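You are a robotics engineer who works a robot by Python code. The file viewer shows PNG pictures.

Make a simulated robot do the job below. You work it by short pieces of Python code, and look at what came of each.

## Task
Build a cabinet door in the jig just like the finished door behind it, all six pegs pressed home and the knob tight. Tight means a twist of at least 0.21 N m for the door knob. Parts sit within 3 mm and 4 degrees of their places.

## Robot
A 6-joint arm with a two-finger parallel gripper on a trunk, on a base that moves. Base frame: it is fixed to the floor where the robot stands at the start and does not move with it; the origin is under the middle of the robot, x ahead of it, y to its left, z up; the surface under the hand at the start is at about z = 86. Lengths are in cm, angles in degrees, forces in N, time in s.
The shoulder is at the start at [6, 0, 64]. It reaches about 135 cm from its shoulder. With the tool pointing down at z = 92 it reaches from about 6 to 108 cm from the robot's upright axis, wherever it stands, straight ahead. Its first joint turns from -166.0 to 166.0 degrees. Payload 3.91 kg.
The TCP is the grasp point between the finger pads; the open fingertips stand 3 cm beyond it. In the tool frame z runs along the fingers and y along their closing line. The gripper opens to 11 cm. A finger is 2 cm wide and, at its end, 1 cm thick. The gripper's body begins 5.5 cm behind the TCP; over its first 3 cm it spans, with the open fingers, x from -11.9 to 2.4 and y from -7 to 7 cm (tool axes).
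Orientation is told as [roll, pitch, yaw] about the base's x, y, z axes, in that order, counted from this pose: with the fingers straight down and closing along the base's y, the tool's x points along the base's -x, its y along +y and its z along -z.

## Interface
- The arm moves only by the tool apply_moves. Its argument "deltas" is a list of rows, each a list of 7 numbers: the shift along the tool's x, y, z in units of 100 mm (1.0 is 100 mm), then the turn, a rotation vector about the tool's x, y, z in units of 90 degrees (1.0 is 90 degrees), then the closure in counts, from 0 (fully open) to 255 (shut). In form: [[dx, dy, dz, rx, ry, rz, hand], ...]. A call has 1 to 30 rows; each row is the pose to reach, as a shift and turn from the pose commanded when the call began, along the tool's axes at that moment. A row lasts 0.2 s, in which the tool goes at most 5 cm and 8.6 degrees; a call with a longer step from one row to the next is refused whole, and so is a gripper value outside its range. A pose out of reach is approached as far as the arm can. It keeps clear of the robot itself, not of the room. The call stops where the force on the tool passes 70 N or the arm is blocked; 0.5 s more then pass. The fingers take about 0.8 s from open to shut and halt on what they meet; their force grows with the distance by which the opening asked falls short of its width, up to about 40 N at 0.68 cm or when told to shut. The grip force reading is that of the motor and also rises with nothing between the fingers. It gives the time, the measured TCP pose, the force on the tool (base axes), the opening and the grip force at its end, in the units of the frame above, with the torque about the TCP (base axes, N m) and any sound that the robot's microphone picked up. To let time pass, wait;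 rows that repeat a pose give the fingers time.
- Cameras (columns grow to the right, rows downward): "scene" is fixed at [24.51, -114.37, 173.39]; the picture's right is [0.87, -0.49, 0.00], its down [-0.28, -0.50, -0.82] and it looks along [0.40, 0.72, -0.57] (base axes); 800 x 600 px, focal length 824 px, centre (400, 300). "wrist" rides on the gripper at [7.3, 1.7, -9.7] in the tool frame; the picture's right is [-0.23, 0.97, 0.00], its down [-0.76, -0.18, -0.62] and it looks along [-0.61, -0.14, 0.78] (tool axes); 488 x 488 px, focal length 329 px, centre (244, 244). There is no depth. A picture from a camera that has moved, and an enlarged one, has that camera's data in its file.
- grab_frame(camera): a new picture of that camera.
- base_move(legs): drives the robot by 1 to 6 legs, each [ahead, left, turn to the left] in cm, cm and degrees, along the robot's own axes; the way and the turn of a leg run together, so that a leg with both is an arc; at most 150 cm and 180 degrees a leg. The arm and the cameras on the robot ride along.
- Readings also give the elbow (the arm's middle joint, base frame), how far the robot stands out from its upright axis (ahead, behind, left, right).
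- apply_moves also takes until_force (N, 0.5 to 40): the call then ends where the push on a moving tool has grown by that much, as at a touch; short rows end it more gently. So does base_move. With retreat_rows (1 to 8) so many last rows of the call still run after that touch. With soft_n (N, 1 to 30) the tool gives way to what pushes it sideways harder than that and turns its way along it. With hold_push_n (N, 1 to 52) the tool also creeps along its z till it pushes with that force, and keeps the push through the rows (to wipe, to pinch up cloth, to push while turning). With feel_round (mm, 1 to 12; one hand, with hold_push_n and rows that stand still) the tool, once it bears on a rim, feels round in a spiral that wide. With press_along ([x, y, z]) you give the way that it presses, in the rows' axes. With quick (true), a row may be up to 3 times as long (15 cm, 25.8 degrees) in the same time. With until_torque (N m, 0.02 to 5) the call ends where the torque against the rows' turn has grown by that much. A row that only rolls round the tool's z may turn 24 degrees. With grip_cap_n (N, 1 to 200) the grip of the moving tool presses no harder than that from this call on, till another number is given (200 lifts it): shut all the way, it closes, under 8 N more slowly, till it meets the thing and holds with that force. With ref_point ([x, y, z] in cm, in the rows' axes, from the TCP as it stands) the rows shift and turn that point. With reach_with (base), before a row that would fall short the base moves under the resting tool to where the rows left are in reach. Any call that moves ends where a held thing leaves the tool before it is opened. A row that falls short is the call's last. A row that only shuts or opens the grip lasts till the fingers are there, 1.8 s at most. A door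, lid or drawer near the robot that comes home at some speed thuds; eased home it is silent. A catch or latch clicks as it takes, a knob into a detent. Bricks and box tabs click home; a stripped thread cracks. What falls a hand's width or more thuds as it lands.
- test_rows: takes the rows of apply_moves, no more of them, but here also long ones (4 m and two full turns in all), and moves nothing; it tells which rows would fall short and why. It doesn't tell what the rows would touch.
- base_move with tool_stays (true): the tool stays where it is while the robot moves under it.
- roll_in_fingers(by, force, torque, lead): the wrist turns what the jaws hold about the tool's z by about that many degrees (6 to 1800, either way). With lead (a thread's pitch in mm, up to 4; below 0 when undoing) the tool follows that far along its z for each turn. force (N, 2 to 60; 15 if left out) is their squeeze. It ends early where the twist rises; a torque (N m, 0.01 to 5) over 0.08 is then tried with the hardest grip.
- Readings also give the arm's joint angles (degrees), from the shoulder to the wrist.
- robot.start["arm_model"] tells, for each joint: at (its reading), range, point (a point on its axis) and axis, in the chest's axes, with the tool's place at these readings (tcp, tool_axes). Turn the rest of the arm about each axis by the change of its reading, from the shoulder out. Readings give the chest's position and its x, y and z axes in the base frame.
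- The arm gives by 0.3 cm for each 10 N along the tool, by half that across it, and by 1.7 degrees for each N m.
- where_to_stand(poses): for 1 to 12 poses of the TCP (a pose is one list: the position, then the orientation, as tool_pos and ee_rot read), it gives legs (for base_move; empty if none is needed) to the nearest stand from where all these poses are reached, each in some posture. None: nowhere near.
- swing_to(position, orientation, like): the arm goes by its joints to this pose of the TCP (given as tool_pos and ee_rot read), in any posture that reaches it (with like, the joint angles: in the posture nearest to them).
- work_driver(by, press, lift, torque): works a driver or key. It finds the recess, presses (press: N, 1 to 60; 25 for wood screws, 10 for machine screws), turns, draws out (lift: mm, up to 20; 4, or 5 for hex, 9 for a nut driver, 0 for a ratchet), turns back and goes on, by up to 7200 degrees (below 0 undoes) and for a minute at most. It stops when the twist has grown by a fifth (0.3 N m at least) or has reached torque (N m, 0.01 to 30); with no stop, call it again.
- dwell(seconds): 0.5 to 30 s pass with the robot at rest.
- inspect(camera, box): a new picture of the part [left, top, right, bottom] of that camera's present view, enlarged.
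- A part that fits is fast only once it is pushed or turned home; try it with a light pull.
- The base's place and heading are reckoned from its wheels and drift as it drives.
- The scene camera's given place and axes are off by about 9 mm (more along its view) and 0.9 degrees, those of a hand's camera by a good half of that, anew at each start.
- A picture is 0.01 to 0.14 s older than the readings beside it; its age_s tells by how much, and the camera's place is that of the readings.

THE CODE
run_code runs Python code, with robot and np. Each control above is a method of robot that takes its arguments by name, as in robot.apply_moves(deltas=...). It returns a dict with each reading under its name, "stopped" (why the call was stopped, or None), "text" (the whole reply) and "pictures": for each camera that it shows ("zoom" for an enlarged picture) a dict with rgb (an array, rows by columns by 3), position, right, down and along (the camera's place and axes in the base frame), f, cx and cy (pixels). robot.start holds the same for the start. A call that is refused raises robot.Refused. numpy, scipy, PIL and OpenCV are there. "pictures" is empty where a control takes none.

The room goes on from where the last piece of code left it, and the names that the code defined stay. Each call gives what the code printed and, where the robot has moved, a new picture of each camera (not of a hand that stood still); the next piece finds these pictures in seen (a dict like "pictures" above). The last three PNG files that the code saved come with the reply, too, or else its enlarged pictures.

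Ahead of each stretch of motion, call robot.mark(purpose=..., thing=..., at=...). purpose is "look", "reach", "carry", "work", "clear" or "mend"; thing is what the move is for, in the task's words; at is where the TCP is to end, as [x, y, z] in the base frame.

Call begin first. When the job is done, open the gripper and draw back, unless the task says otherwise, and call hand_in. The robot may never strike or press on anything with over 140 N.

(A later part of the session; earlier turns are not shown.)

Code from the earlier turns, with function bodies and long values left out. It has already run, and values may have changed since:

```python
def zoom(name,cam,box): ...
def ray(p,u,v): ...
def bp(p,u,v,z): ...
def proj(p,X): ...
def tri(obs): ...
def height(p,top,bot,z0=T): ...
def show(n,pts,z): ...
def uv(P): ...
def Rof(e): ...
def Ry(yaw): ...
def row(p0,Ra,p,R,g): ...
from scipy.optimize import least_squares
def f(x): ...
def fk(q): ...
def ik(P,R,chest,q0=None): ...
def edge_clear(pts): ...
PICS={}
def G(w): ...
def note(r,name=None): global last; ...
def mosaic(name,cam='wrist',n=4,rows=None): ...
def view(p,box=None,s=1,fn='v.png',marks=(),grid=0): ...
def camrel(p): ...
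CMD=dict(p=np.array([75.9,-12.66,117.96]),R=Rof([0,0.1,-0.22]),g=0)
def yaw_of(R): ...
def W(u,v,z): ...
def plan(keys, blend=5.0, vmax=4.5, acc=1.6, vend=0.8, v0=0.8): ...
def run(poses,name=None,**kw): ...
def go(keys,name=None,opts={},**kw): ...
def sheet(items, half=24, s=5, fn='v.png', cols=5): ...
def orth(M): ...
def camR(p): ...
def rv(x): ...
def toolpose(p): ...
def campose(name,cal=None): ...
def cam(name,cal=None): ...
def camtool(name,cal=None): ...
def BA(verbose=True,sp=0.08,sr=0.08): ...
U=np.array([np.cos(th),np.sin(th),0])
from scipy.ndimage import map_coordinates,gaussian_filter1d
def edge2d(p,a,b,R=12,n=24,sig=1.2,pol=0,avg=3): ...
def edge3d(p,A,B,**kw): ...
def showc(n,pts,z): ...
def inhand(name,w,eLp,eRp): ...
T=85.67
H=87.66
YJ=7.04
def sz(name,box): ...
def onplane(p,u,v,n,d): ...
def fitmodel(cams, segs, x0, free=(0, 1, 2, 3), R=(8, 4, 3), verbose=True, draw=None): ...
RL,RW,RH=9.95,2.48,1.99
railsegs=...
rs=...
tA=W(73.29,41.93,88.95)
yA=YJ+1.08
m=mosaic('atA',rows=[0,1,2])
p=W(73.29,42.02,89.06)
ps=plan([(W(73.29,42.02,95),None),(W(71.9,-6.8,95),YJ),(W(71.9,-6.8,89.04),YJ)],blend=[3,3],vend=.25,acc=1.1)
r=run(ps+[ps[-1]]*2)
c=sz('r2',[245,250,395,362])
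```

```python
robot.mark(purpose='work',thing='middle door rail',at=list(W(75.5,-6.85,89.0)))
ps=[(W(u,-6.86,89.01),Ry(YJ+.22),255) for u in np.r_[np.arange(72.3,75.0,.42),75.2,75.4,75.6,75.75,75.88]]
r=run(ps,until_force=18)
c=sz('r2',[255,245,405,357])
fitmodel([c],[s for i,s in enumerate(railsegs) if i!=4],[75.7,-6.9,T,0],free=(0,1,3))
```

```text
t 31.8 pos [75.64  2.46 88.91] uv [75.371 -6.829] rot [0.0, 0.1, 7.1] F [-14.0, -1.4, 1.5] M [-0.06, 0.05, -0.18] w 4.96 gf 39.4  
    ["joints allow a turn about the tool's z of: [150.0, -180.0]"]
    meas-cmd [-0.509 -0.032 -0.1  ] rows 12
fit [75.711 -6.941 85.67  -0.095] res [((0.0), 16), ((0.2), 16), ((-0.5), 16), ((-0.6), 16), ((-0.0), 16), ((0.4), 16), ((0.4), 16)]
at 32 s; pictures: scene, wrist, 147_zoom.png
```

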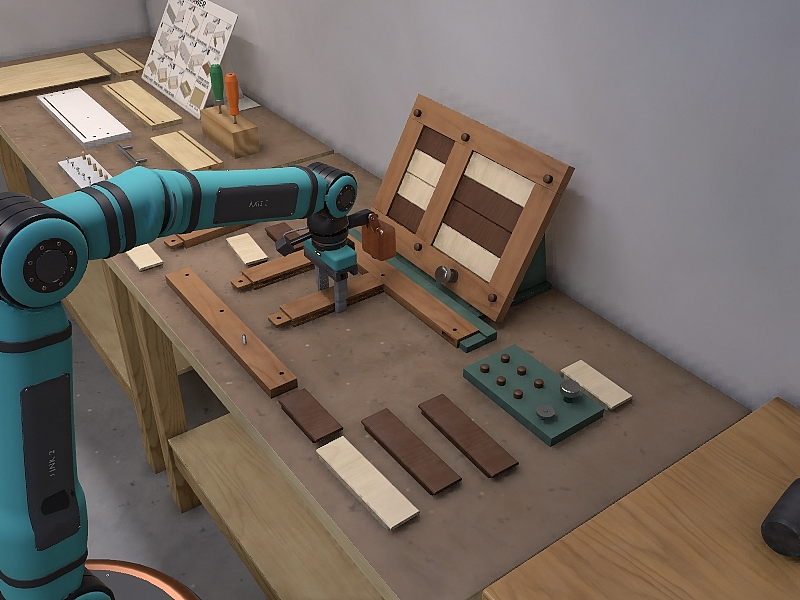

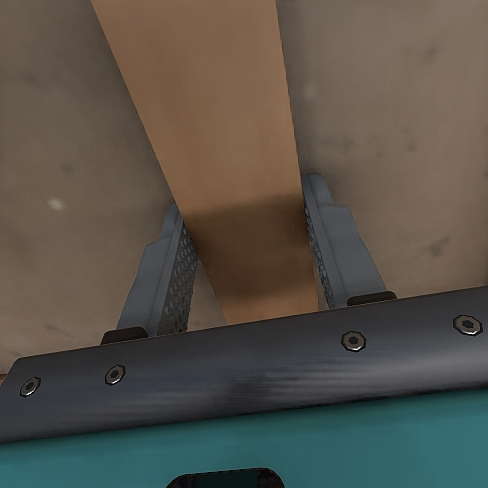

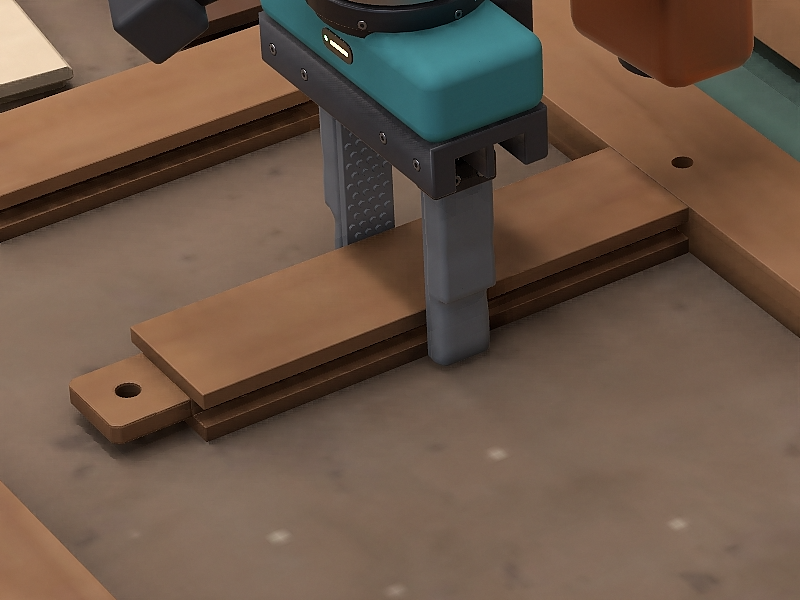

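```python
robot.mark(purpose='clear',thing='middle door rail',at=list(W(75.5,-6.86,89.0)))
p=W(75.52,-6.86,89.01)
r=run([(p,CMD['R'],255),(p,CMD['R'],G(6.3))])
tB=W(71.62,30.97,89.08);yB=YJ+4.1
robot.mark(purpose='reach',thing='right door rail',at=list(tB))
ps=plan([(W(75.52,-6.86,95.5),None,G(6.3)),(W(71.62,30.97,95.5),yB,G(7.0)),(tB,yB)],blend=[3.2,3.2],vend=.3,acc=1.2)
r=run(ps+[ps[-1],(tB,Ry(yB),255)])
if abs(r['width']-4.95)<.1:
    robot.mark(purpose='carry',thing='right door rail',at=list(W(71.9,-28.85,89.05)))
    ps=plan([(W(71.62,30.97,95),None),(W(72,-28.85,95),YJ+.15),(W(72,-28.85,89.04),YJ+.15)],blend=[3,3],vend=.25,acc=1.1)
    r=run(ps+[ps[-1]]*2)
    c=sz('r3',[315,300,485,428])
    fitmodel([c],[([-RL,RW,RH],[-4,RW,RH]),([6,RW,RH],[RL,RW,RH]),([-RL,-RW,0],[-2,-RW,0]),([3,-RW,0],[RL,-RW,0]),([RL,-RW,RH],[RL,RW,RH]),([-RL,-RW,RH],[-RL,RW,RH]),([-RL,-RW,RH],[-2,-RW,RH]),([3,-RW,RH],[RL,-RW,RH])],[72,-28.9,T,0],free=(0,1,3),draw='a.png')
```

```text
t 32.5 pos [75.8   2.26 89.04] uv [75.506 -7.047] rot [0.0, 0.1, 7.1] F [0.0, 1.0, 0.5] M [0.07, 0.01, 0.02] w 6.36 gf 0.8  
    ["joints allow a turn about the tool's z of: [150.0, -180.0]"]
    meas-cmd [ 0.009 -0.188  0.03 ] rows 2
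t 36.9 pos [67.27 39.6  89.14] uv [71.616 31.057] rot [0.0, -0.1, 11.3] F [0.7, 0.3, 0.5] M [0.01, -0.03, 0.01] w 4.95 gf 39.6  
    ['mean force: [-0.13, 0.04, -0.1]', "joints allow a turn about the tool's z of: [130.0, -210.0]"]
    meas-cmd [-0.014  0.086  0.06 ] rows 17
t 42.0 pos [ 74.79 -19.84  89.02] uv [ 71.795 -28.857] rot [-0.1, 0.0, 7.4] F [0.0, -0.2, 0.1] M [0.02, 0.02, 0.03] w 4.95 gf 40.3  
    ['mean force: [0.19, 0.22, -1.3]', "joints allow a turn about the tool's z of: [170.0, -160.0]"]
    meas-cmd [-0.203 -0.032 -0.02 ] rows 22
fit [ 71.862 -28.97   85.67    0.036] res [((0.1), 16), ((0.7), 10), ((-0.6), 16), ((-0.5), 16), ((-0.5), 15), ((0.3), 16), ((0.4), 16), ((0.2), 16)]
at 42 s; pictures: scene, wrist, a.png
```

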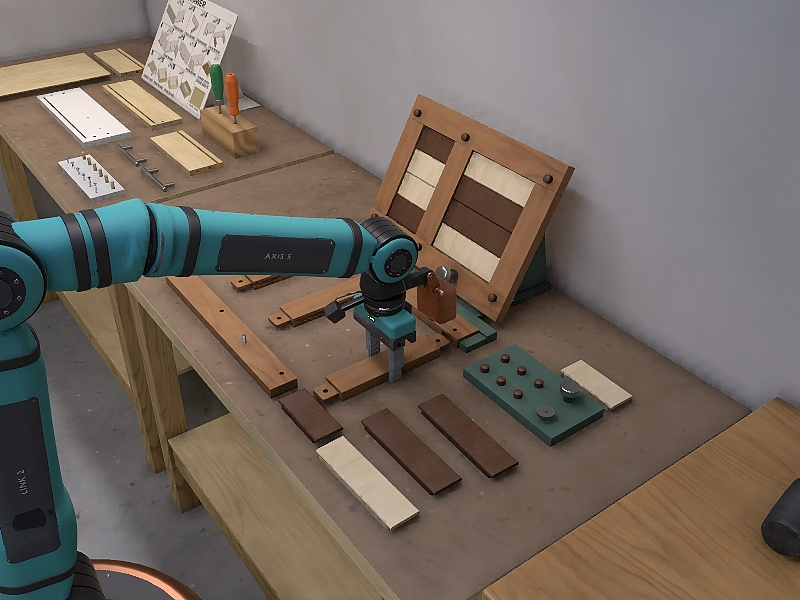

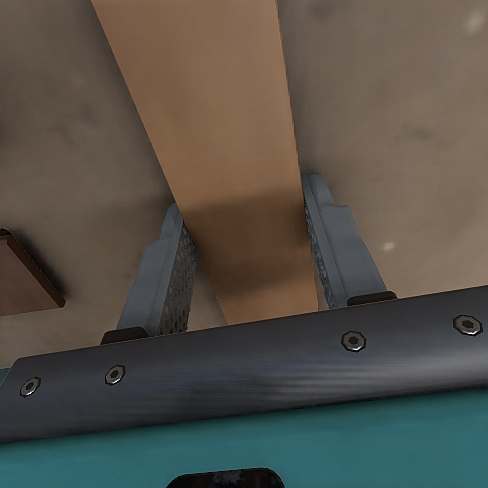

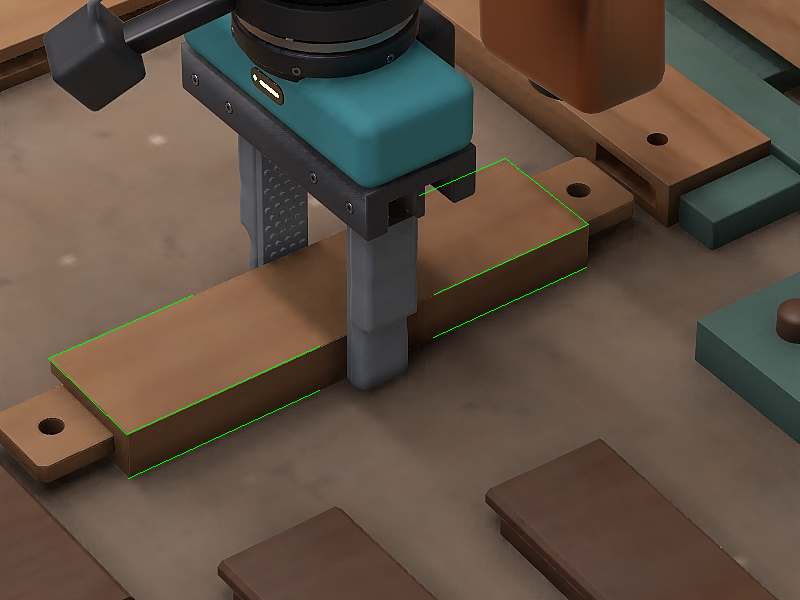

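```python
robot.mark(purpose='work',thing='right door rail',at=list(W(75.8,-28.77,89.0)))
ps=[(W(u,-28.77,88.98),CMD['R'],255) for u in np.r_[np.arange(72.3,75.4,.42),75.55,75.75,75.95,76.1,76.25]]
r=run(ps,until_force=18)
c=sz('r3',[325,295,495,423])
fitmodel([c],[s for i,s in enumerate(railsegs) if i not in(1,4)],[75.7,-28.9,T,0],free=(0,1,3))
```

```text
t 44.8 pos [ 78.59 -19.29  89.16] uv [ 75.633 -28.777] rot [0.0, 0.1, 7.3] F [-18.0, -1.2, 0.6] M [-0.01, 0.06, -0.01] w 4.95 gf 39.2  
    ["joints allow a turn about the tool's z of: [170.0, -160.0]"]
    meas-cmd [-0.611 -0.082  0.18 ] rows 13
fit [ 75.738 -28.814  85.67   -0.076] res [((0.0), 16), ((-0.5), 16), ((-0.4), 16), ((-0.0), 16), ((0.5), 16), ((0.5), 16)]
at 45 s; pictures: scene, wrist, 155_zoom.png
```

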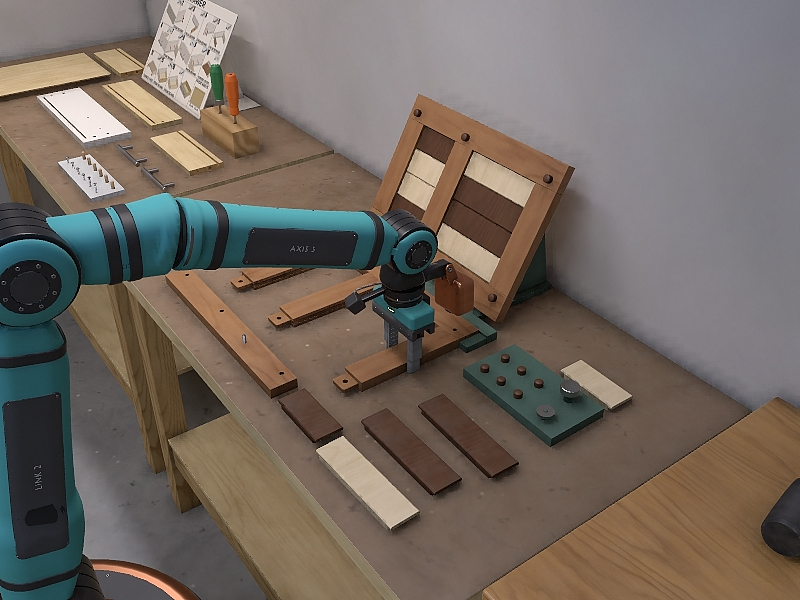

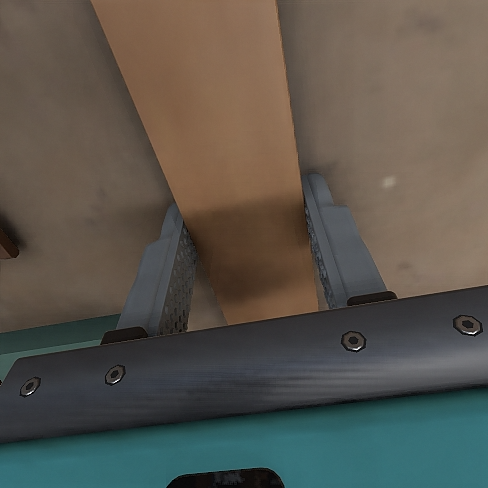

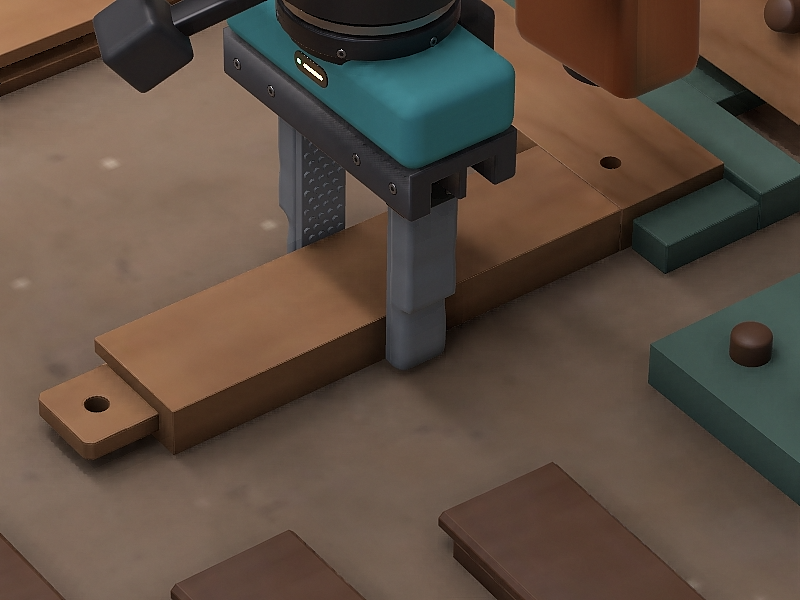

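```python
c=sz('sl3',[300,425,430,535]);view(c,fn='a.png')
view(PICS['hovC'],[980,60,1400,860],1.2,'b.png')
c=sz('sl4',[270,380,360,448]);view(c,fn='c.png')
```

```text
at 45 s; pictures: a.png, b.png, c.png
```

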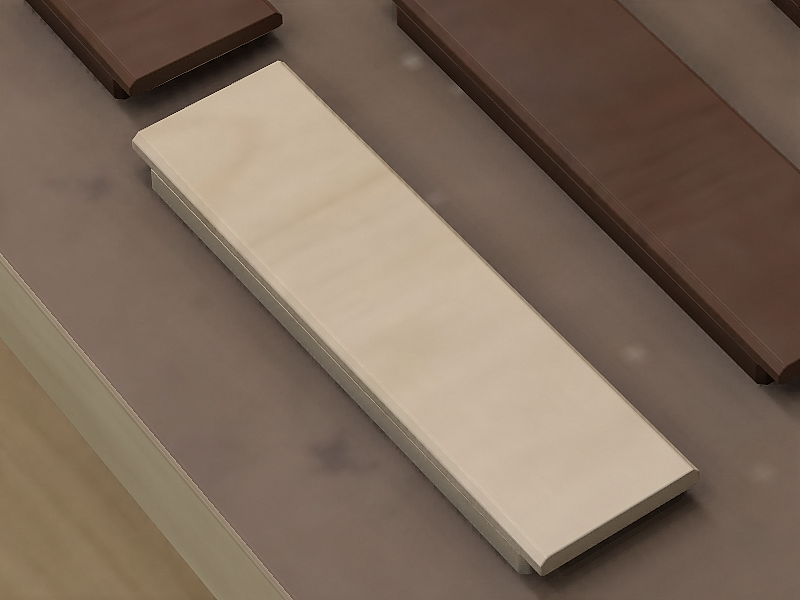

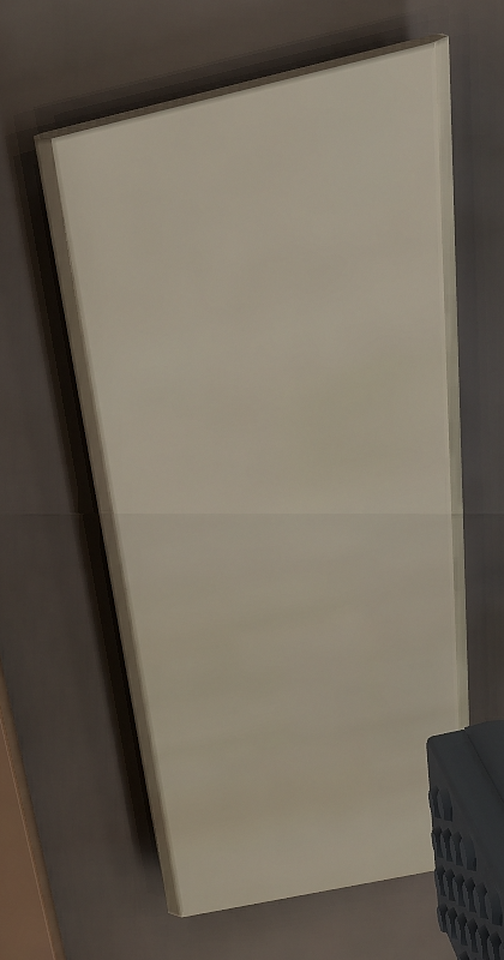

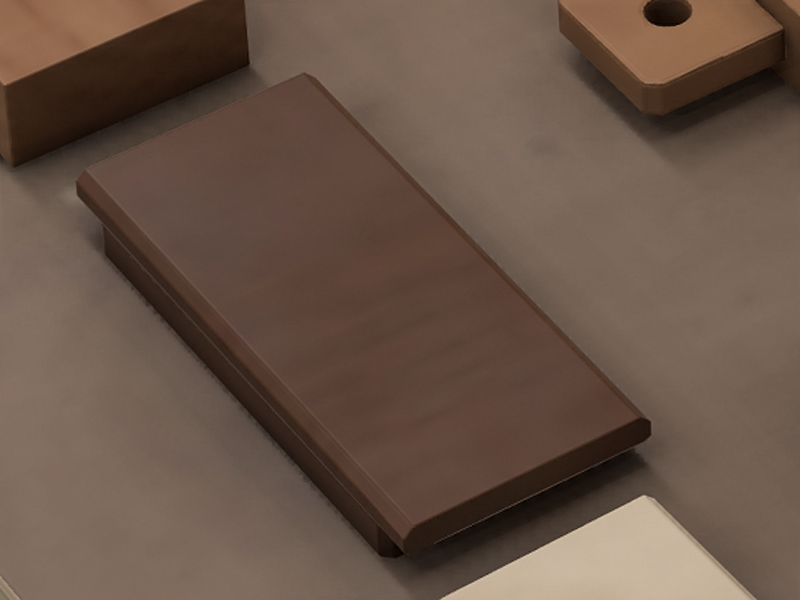

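```python
for a,b in [((1023.3,175),(440,459)),((1129.2,823.3),(149,256)),((1340.8,95.8),(328,525))]:
    Xp,e=tri([(cam('hovC'),*a),(cam('SrailC'),*b)]);print(uv(Xp),e)
SH=1.28;SW=2.47
def slatsegs(L): return [([-2.2,L/2,SH],[2.2,L/2,SH]),([-2.2,-L/2,SH],[2.2,-L/2,SH]),([SW,-L/2,SH-.17],[SW,L/2,SH-.17]),([-SW,-L/2+1,0],[-SW,L/2-1,0])]
def slat_from(n,pts):
    P=uv(np.array([bp(cam(n),u,v,T+SH) for u,v in pts]));c=P.mean(0);d=(P[0]+P[1]-P[2]-P[3])/2
    return c,np.linalg.norm(d),np.degrees(np.arctan2(-d[0],d[1]))
SL={}
for k,n,pts in [('L1','sl3',[(139,132),(279,61),(695,470),(547,557)]),('d1','sl4',[(87,169),(305,73),(642,416),(413,526)]),('D1','SslR',[(217,150),(300,110),(560,353),(472,403)]),('D2','SslR',[(416,97),(497,60),(758,297),(673,342)]),('L2','SslL',[(96,155),(307,97),(631,462),(407,532)]),('l1','Sslats',[(86,269),(237,231),(383,406),(228,447)]),('d2','Sslats',[(366,191),(505,151),(689,310),(545,356)]),('l2','SrailC',[(38,311),(149,256),(440,459),(328,525)])]:
    cc,L,a=slat_from(n,pts);print(k,cc,round(L,2),round(a,2))
    Ln=18.35 if k[0].isupper() else 11.35
    SL[k]=fitmodel([cam(n)],slatsegs(Ln),[cc[0],cc[1],T,a],free=(0,1,3),R=(4,3))
```

```text
[ 99.395 -58.438  87.071] [array([2.015, 2.818]), array([1.589, 0.63 ])]
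[ 99.641 -47.173  86.921] [array([0.338, 1.024]), array([0.458, 0.571])]
[ 94.881 -58.369  86.94 ] [array([0.523, 0.979]), array([0.486, 0.255])]
L1 [ 55.057 -48.366  86.95 ] 18.24 1.48
fit [ 55.035 -48.333  85.67    1.491] res [((1.6), 16), ((-0.9), 16), ((-0.3), 16), ((0.3), 16)]
d1 [ 55.801 -31.909  86.95 ] 11.22 0.11
fit [ 55.77  -31.882  85.67    0.132] res [((1.5), 16), ((-1.1), 16), ((-0.3), 16), ((0.3), 16)]
D1 [ 63.78  -46.954  86.95 ] 18.22 0.04
fit [ 63.746 -46.961  85.67    0.076] res [((1.3), 16), ((-0.8), 16), ((-0.2), 16), ((0.2), 16)]
D2 [ 72.761 -49.313  86.95 ] 18.11 -1.82
fit [ 72.708 -49.319  85.67   -1.807] res [((1.3), 16), ((-0.8), 16), ((-0.2), 16), ((0.2), 16)]
L2 [53.014 33.031 86.95 ] 18.26 -1.05
fit [52.976 33.015 85.67  -1.218] res [((0.8), 16), ((-0.6), 16), ((-0.2), 16), ((0.2), 16)]
l1 [71.228 18.97  86.95 ] 11.21 -6.39
fit [71.189 18.941 85.67  -6.46 ] res [((0.5), 16), ((-0.4), 16), ((-0.3), 16), ((0.3), 16)]
d2 [80.35  18.435 86.95 ] 11.28 -2.15
fit [80.32  18.436 85.67  -2.118] res [((0.9), 16), ((-0.7), 16), ((-0.5), 16), ((0.5), 16)]
l2 [ 97.276 -52.732  86.95 ] 11.21 -0.91
fit [ 97.272 -52.761  85.67   -0.586] res [((1.3), 16), ((-1.0), 16), ((-0.3), 16), ((0.4), 13)]
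at 45 s; pictures: none, as the robot has not moved
```

```python
robot.mark(purpose='clear',thing='right door rail',at=list(W(75.85,-28.79,89.0)))
p=W(75.85,-28.8,88.98)
r=run([(p,CMD['R'],255),(p,CMD['R'],G(6.3))])
ZS=89.05
def grab_slat(k,thing,du=0.0,dv=0.06,op=6.5,zt=94.5,via=(),close=True):
    x=SL[k];t=W(x[0]+du,x[1]+dv,ZS);y=YJ+x[3]+90
    robot.mark(purpose='reach',thing=thing,at=list(t))
    up=CMD['p'].copy();up[2]=zt;ov=t.copy();ov[2]=zt
    ps=plan([(up,None),*via,(ov,y,G(op)),(t,y)],blend=[2.7]+[8]*len(via)+[2.7],vend=.3,acc=1.2)
    if close: ps=ps+[ps[-1],(t,Ry(y),255)]
    return run(ps)
r=grab_slat('L1','long light slat',du=.1,close=False)
m=mosaic('atL1',rows=[0,1,2]);m['cmd']=CMD['p'].copy();print(toolpose(m)[0]-CMD['p'])
view(m,[0,0,1952,1464],.5)
```

```text
t 45.7 pos [ 78.88 -19.41  89.05] uv [ 75.906 -28.931] rot [0.0, 0.2, 7.2] F [1.1, 0.2, 0.0] M [0.0, 0.01, 0.03] w 6.34 gf 0.0  
    ["joints allow a turn about the tool's z of: [170.0, -160.0]"]
    meas-cmd [ 0.072 -0.123  0.07 ] rows 2
t 49.6 pos [ 60.68 -41.15  88.96] uv [ 55.179 -48.277] rot [0.3, -0.1, 98.7] F [0.4, 0.5, 0.6] M [0.01, 0.01, 0.0] w 6.48 gf 0.0  
    ["joints allow a turn about the tool's z of: [290.0, -50.0]"]
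    meas-cmd [ 0.044  0.001 -0.09 ] rows 18
[ 0.078 -0.026 -0.11 ]
at 50 s; pictures: scene, wrist, v.png
```

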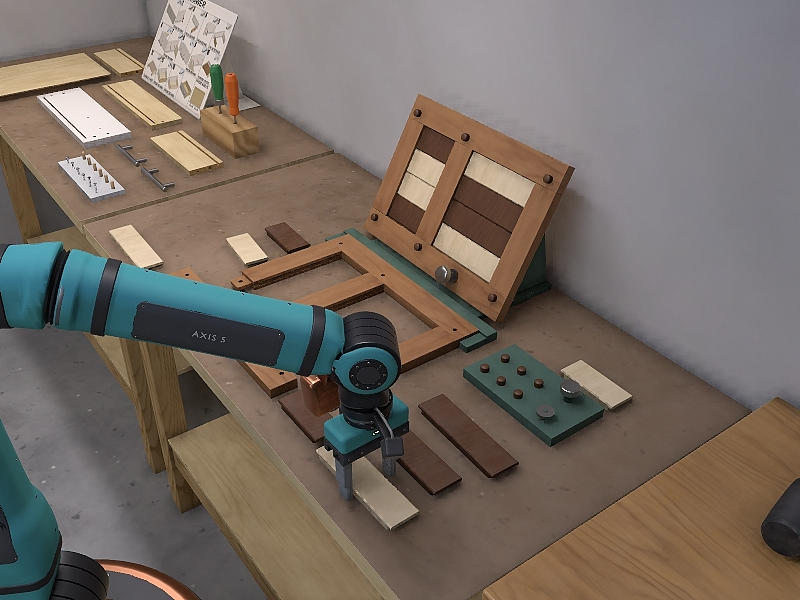

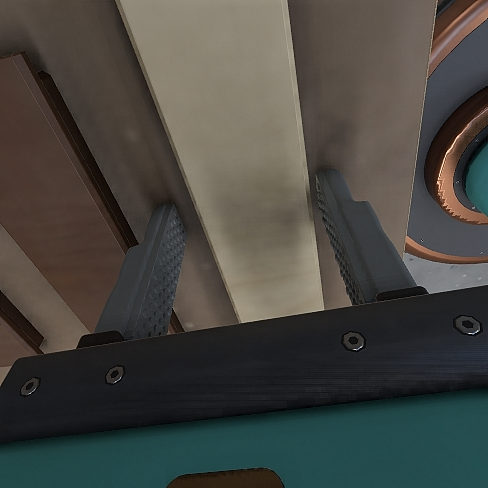

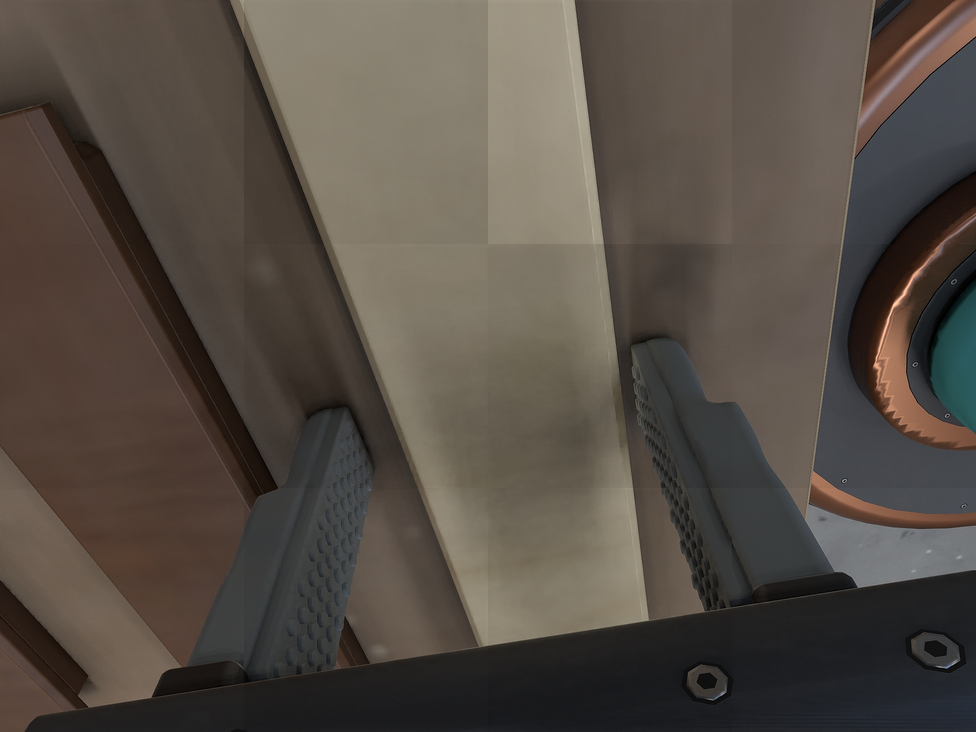

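```python
inhand('atL1',4.94,((468,25),(955,1270)),((1155,40),(1296,1220)))
c=cam('atL1')
print(uv(bp(c,50,220,T+SH)),SL['D1'])
sheet([(m,70,215,'D1'),(PICS['SslR'],472,403,'D1 scene')],half=50,s=4,cols=2,fn='a.png')
```

```text
atL1 y,z,pitch,yaw [0.375 2.143 0.24  0.203] 0.08792357201640923
[ 61.233 -55.997  86.95 ] [ 63.746 -46.961  85.67    0.076]
at 50 s; pictures: a.png
```

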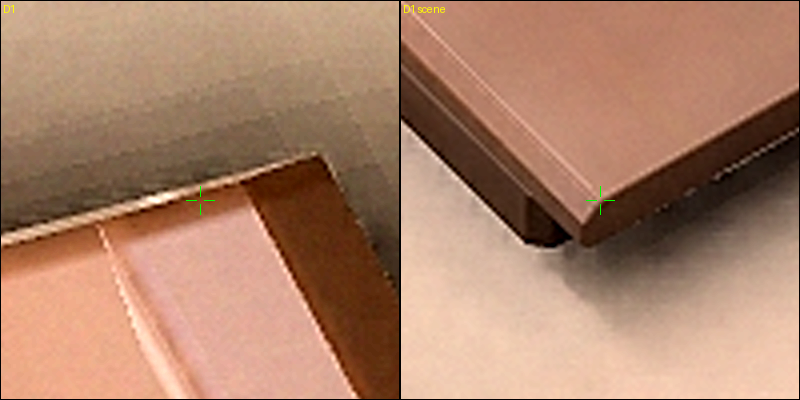

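```python
p=CMD['p']-U*.35;p[2]=ZS
r=run([(p,Ry(yaw_of(CMD['R'])-.15),G(6.0)),(p,Ry(yaw_of(CMD['R'])-.15),255)])
VW,VN=-17.82,0.6;US=62.8
def carry_slat(v,thing,zt=93.5,via=()):
    robot.mark(purpose='carry',thing=thing,at=list(W(US,v,ZS)))
    up=CMD['p'].copy();up[2]=zt
    return go([(up,None),*via,(W(US,v,zt),YJ+90),(W(US,v,ZS+1.2),YJ+90)],blend=[2.2]+[8]*len(via)+[1.6],vend=.4,acc=1.2)
r=carry_slat(VW,'long light slat')
c=sz('h1',[255,305,385,403])
m=mosaic('hovL1',rows=[0,1,2]);m['cmd']=CMD['p'].copy();print(toolpose(m)[0]-CMD['p'])
view(m,[0,0,1952,1464],.5);view(c,fn='a.png')
```

```text
t 50.5 pos [ 60.2 -41.   88.9] uv [ 54.721 -48.069] rot [0.1, 0.1, 98.3] F [0.1, 0.1, -0.2] M [-0.03, 0.0, 0.0] w 4.94 gf 39.8  
    ["joints allow a turn about the tool's z of: [290.0, -50.0]"]
    meas-cmd [-0.088  0.194 -0.15 ] rows 2
t 53.6 pos [64.59 -9.92 90.14] uv [ 62.887 -17.762] rot [-0.1, 0.0, 97.3] F [-0.5, 0.3, -1.3] M [0.01, 0.0, 0.03] w 4.94 gf 40.0  
    ["joints allow a turn about the tool's z of: [250.0, -90.0]"]
    meas-cmd [ 0.079  0.069 -0.11 ] rows 13
[ 0.013  0.046 -0.119]
at 54 s; pictures: scene, wrist, v.png, a.png
```

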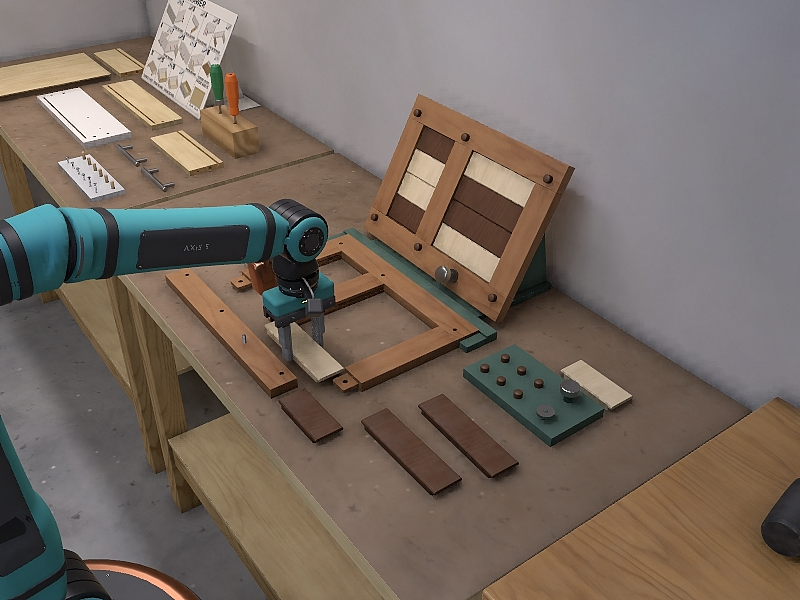

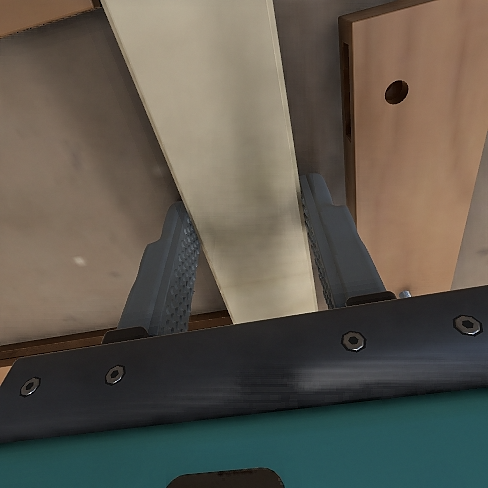

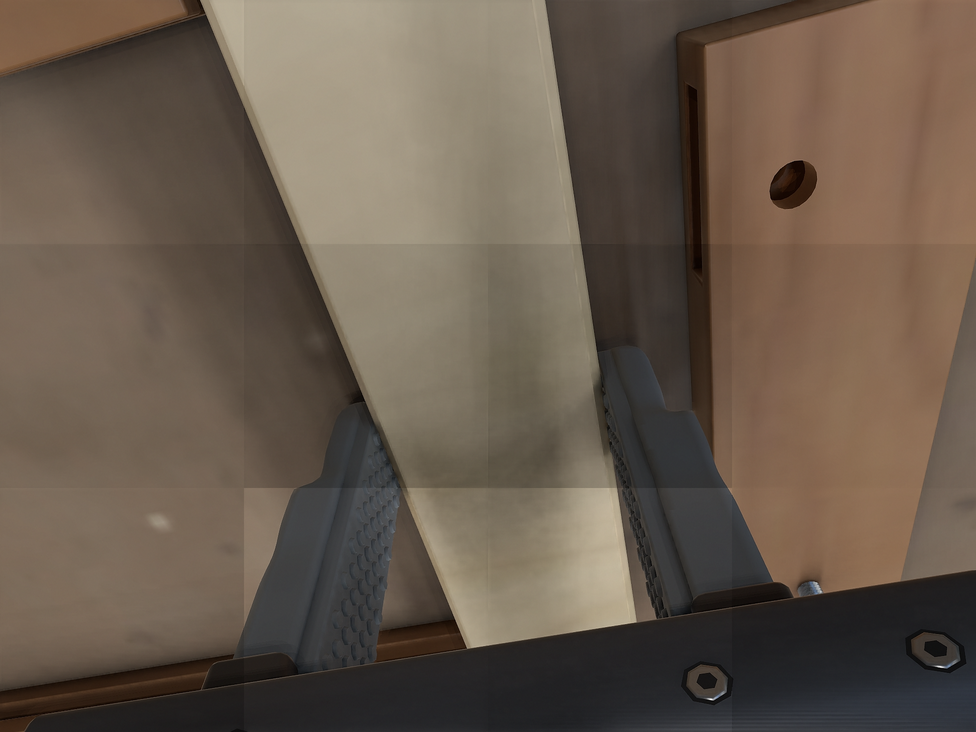

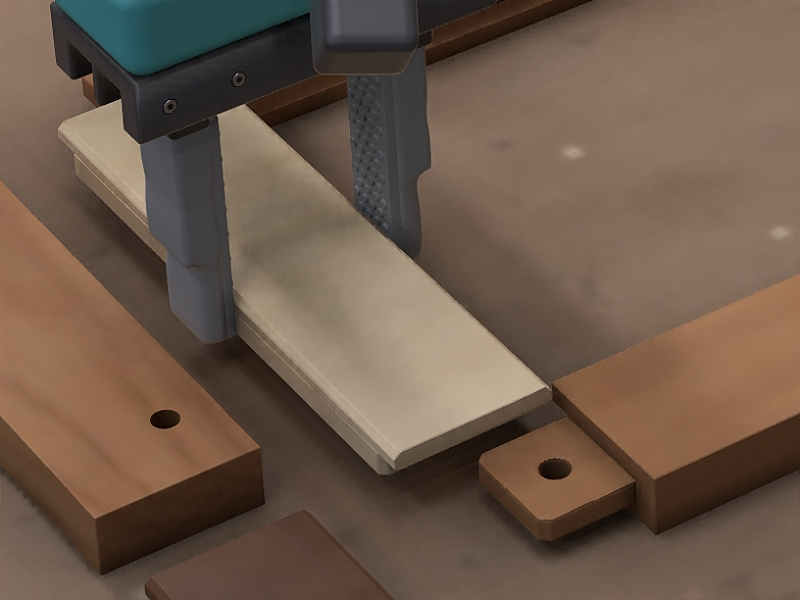

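```python
LL,LS=18.24,11.24
def heldsegs(L): return [([-2.2,L/2,SH],[-1,L/2,SH]),([-2.2,-L/2,SH],[2.2,-L/2,SH]),([SW,-L/2,SH-.17],[SW,-L/2+4,SH-.17]),([-SW,-L/2+1,0],[-SW,-2,0])]
xs=fitmodel([c],heldsegs(LL),[62.8,-17.88,T+1.2,0],free=(0,1,3),R=(6,3),draw='a.png')
def hole(p,X,r=0.42,R=5,show=False):
    # circle of radius r at height X[2]; returns centre
    X=np.array(X,float)
    for Rr in (R*1.6,R*.7):
        pts=[];c0=proj(p,X)
        for a in np.linspace(0,2*np.pi,36,endpoint=False):
            q=proj(p,X+r*np.array([np.cos(a),np.sin(a),0]));q2=proj(p,X+r*np.array([np.cos(a+.01),np.sin(a+.01),0]))
            d=(q2-q)/np.linalg.norm(q2-q);nn=np.array([-d[1],d[0]]);nn*=np.sign(nn@(q-c0))
            ts=np.arange(-Rr,Rr+.01,.25);Q=q+ts[:,None]*nn
            x0,y0=max(int(Q[:,0].min())-2,0),max(int(Q[:,1].min())-2,0);sub=p['rgb'][y0:int(Q[:,1].max())+3,x0:int(Q[:,0].max())+3].astype(float).sum(2)
            g=gaussian_filter1d(map_coordinates(sub,[Q[:,1]-.5-y0,Q[:,0]-.5-x0],order=1,mode='nearest'),3,order=1)
            pts.append(bp(p,*Q[np.argmax(g)],X[2]))
        pts=np.array(pts)
        s=least_squares(lambda y:(np.hypot(*(pts[:,:2]-y[:2]).T)-y[2])/.02,[X[0],X[1],r],loss='cauchy');X[:2]=s.x[:2];r=s.x[2]
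    return X,r,int((np.abs(s.fun)<1.5).sum())
h,rr,n=hole(c,bp(c,554,468,87.055));print('right tenon hole',uv(h),rr,n)
cw=cam('hovL1')
print('wrist: right rail inner top edge',uv(np.array([bp(cw,*e,H) for e in edge2d(cw,(10,140),(360,32),R=8,n=6)])))
h,rr,n=hole(cw,bp(cw,1586,368,H),R=8);print('loose stile hole wrist',uv(h),rr,n)
h,rr,n=hole(c,bp(c,164,419,H));print('loose stile hole scene',uv(h),rr,n)
inhand('hovL1',4.94,((412,25),(935,1280)),((1095,40),(1268,1220)))
```

```text
fit [ 62.909 -17.877  86.87   -0.045] res [((-0.8), 16), ((0.7), 16), ((-0.0), 16), ((0.0), 16)]
right tenon hole [ 64.244 -28.861  87.055] 0.446055236513464 36
wrist: right rail inner top edge [[ 68.305 -26.135  87.66 ]
 [ 67.677 -26.135  87.66 ]
 [ 67.06  -26.134  87.66 ]
 [ 66.453 -26.135  87.66 ]
 [ 65.856 -26.135  87.66 ]]
loose stile hole wrist [ 56.545 -21.494  87.66 ] 0.40289922860066496 36
loose stile hole scene [ 56.568 -21.687  87.66 ] 0.3995186500776731 36
hovL1 y,z,pitch,yaw [-0.008  2.133  0.082 -0.105] 0.11130738888929237
at 54 s; pictures: a.png
```

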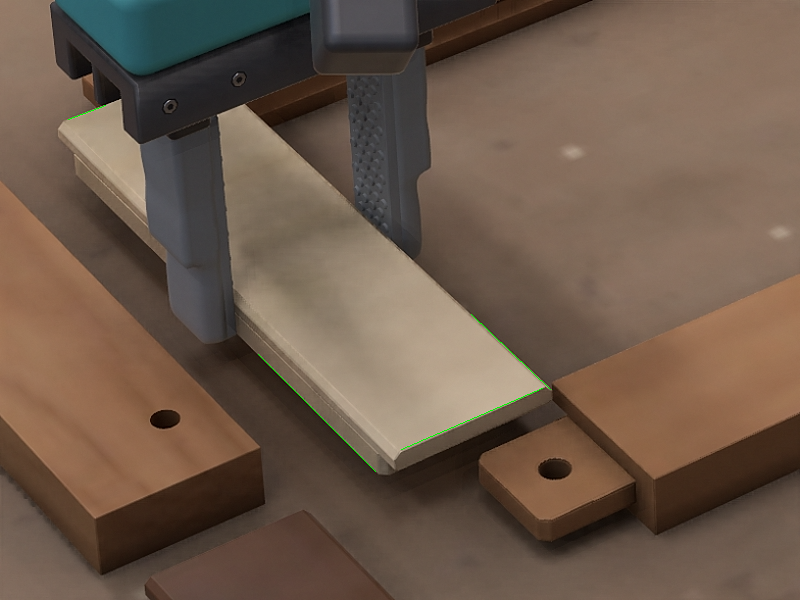

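```python
def slide_slat(v,thing,uend,yaw=YJ+90,z=ZS-.03,uf=7):
    robot.mark(purpose='work',thing=thing,at=list(W(uend,v,z)))
    R=Ry(yaw);z0=CMD['p'][2]
    ps=[(W(US,v,zz),R,255) for zz in [z0-.45,z+.3]]+[(W(US+.08,v,z),R,255)]
    n=int(np.ceil((uend-US-.4)/.48))
    ps+=[(W(u,v,z),R,255) for u in np.linspace(US+.4,uend,n+1)]
    return run(ps,until_force=uf)
r=slide_slat(VW,'long light slat',69.3)
c=sz('tmp',[265,275,445,410])
```

```text
t 57.4 pos [70.78 -9.27 89.03] uv [ 69.11  -17.875] rot [0.0, 0.1, 97.1] F [-0.2, -1.4, 0.1] M [0.03, 0.01, 0.01] w 4.94 gf 40.1  
    ["joints allow a turn about the tool's z of: [250.0, -80.0]"]
    meas-cmd [-0.182 -0.078  0.01 ] rows 17
at 57 s; pictures: scene, wrist, 191_zoom.png
```

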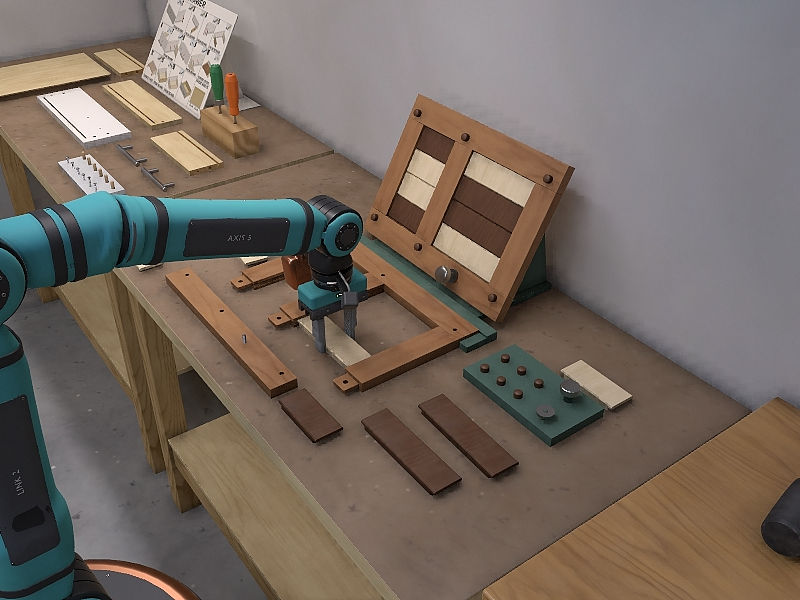

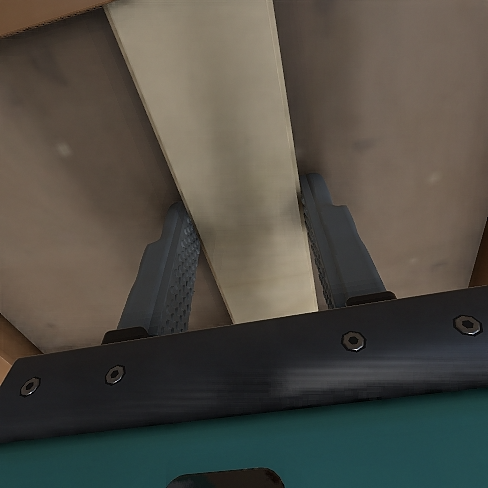

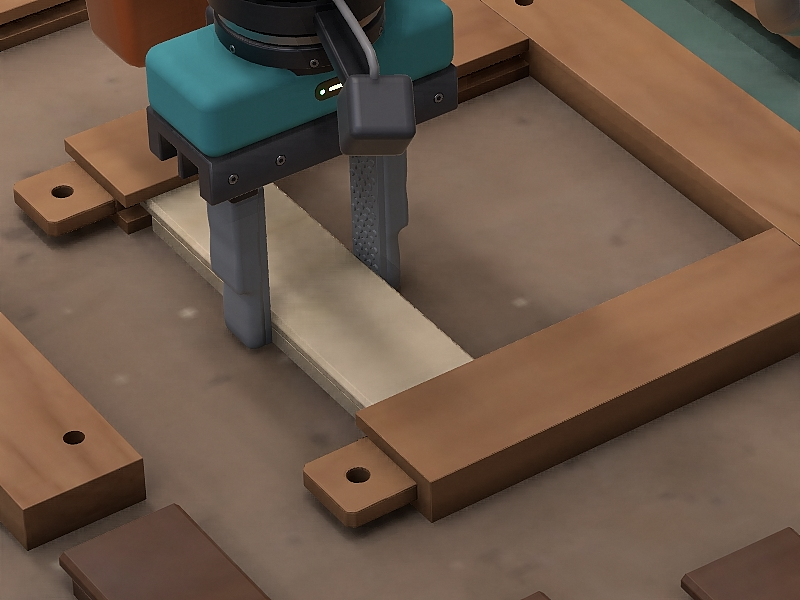

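```python
def release(thing,w=5.7):
    robot.mark(purpose='clear',thing=thing,at=list(CMD['p']))
    return run([(CMD['p'],CMD['R'],G(w))])
def check_hover(L,v,name='h1'):
    X0=W(US,v,T+2.5);q=proj(cam('S0'),X0)
    c=sz(name,[int(q[0]-60),int(q[1]-45),int(q[0]+70),int(q[1]+53)])
    return fitmodel([c],heldsegs(L),[US+.1,v-.06,T+1.2,0],free=(0,1,3),R=(7,3),draw='a.png')
release('long light slat')
r=grab_slat('D1','long dark slat',du=-.2)
if abs(r['width']-4.94)<.1:
    r=carry_slat(VW,'long dark slat')
    xs=check_hover(LL,VW)
    c=cam('h1');h,rr,n=hole(c,W(64.24,-28.86,87.055));print('right tenon hole',uv(h),rr,n)
```

```text
t 58.0 pos [70.82 -9.32 89.02] uv [ 69.144 -17.93 ] rot [0.0, 0.0, 97.3] F [-0.4, 0.7, -0.3] M [0.02, 0.0, -0.01] w 5.72 gf 0.1  
    ['mean force: [-0.12, 0.4, -0.31]', "joints allow a turn about the tool's z of: [250.0, -80.0]"]
    meas-cmd [-0.142 -0.128  0.   ] rows 1
t 61.9 pos [ 68.84 -38.76  89.21] uv [ 63.57  -46.905] rot [0.3, 0.1, 97.2] F [0.4, 0.0, 1.0] M [-0.03, 0.0, -0.03] w 4.93 gf 39.7  
    ['mean force: [-0.08, 0.0, 0.07]', "joints allow a turn about the tool's z of: [280.0, -50.0]"]
    meas-cmd [ 0.025 -0.001  0.16 ] rows 15
t 64.9 pos [64.4  -9.96 90.22] uv [ 62.694 -17.778] rot [0.0, -0.2, 97.2] F [-0.2, -0.3, -0.3] M [0.02, -0.01, -0.03] w 4.93 gf 39.9  
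    ["joints allow a turn about the tool's z of: [250.0, -90.0]"]
    meas-cmd [-0.111  0.029 -0.03 ] rows 12
fit [ 62.817 -18.059  86.87   -0.078] res [((-0.4), 13), ((0.3), 16), ((-0.0), 13), ((0.0), 16)]
right tenon hole [ 64.237 -28.959  87.055] 0.4461589782414503 36
at 65 s; pictures: scene, wrist, a.png
```

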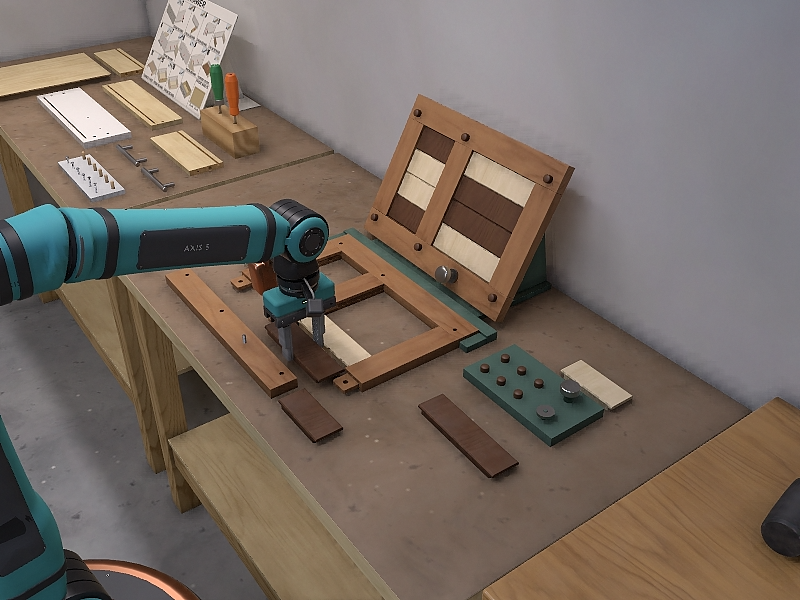

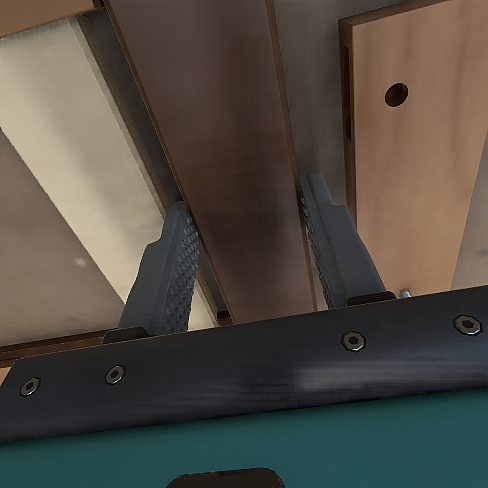

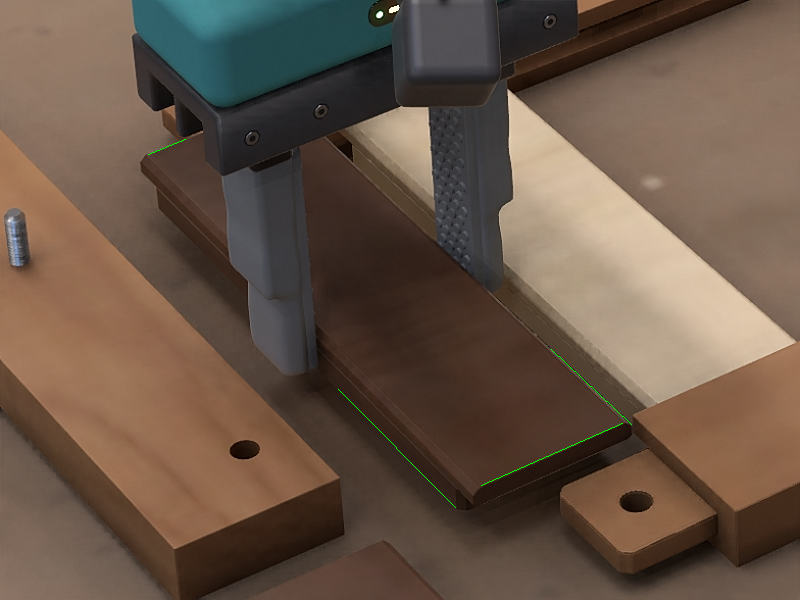

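```python
m=mosaic('hovD1',rows=[0,1,2]);m['cmd']=CMD['p'].copy();print(toolpose(m)[0]-CMD['p'])
inhand('hovD1',4.94,((412,25),(935,1280)),((1095,40),(1268,1220)))
# loose stile's hole in both hover views, to compare the hand's true place
for n in ['hovL1','hovD1']:
    ct=camtool(n);h,rr,k=hole(ct,bp(ct,1586,372,2.55),R=10);print(n,h,rr,k)
```

```text
[-0.045 -0.064 -0.055]
hovD1 y,z,pitch,yaw [-0.009  2.253 -0.024  0.109] 0.17071358304367706
hovL1 [3.678 6.309 2.55 ] 0.40564201129992383 36
hovD1 [3.588 6.31  2.55 ] 0.40462472082407047 36
at 65 s; pictures: 207_zoom.png, 208_zoom.png, 209_zoom.png
```

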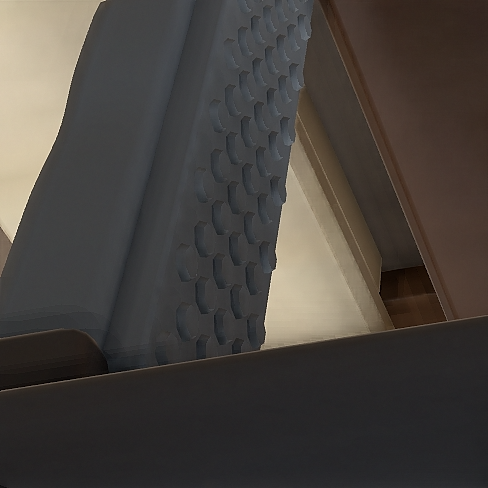

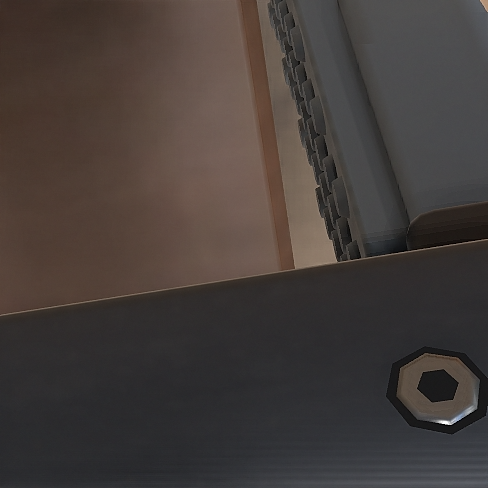

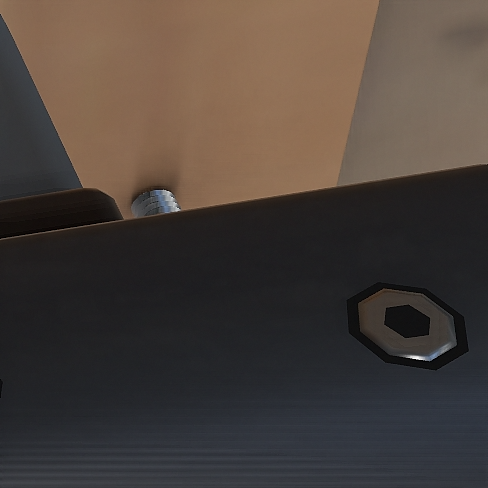

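```python
r=slide_slat(VW+.08,'long dark slat',69.3,z=ZS+.05)
c=sz('tmp',[265,275,445,410])
h,rr,n=hole(c,W(64.24,-28.9,87.055));print('right tenon hole',uv(h),rr,n)
h,rr,n=hole(c,W(64.24,-6.93,87.055));print('mid tenon hole',uv(h),rr,n)
```

```text
t 68.7 pos [70.85 -9.02 89.15] uv [ 69.21  -17.636] rot [0.3, 0.1, 97.1] F [-1.8, 0.1, 2.9] M [-0.13, 0.1, -0.05] w 4.93 gf 39.9  
    ["joints allow a turn about the tool's z of: [250.0, -80.0]"]
    meas-cmd [-0.102  0.093  0.05 ] rows 17
right tenon hole [ 64.238 -28.989  87.055] 0.44265344276218654 36
mid tenon hole [64.231 -6.849 87.055] 0.44069967433826895 36
at 69 s; pictures: scene, wrist, 211_zoom.png
```

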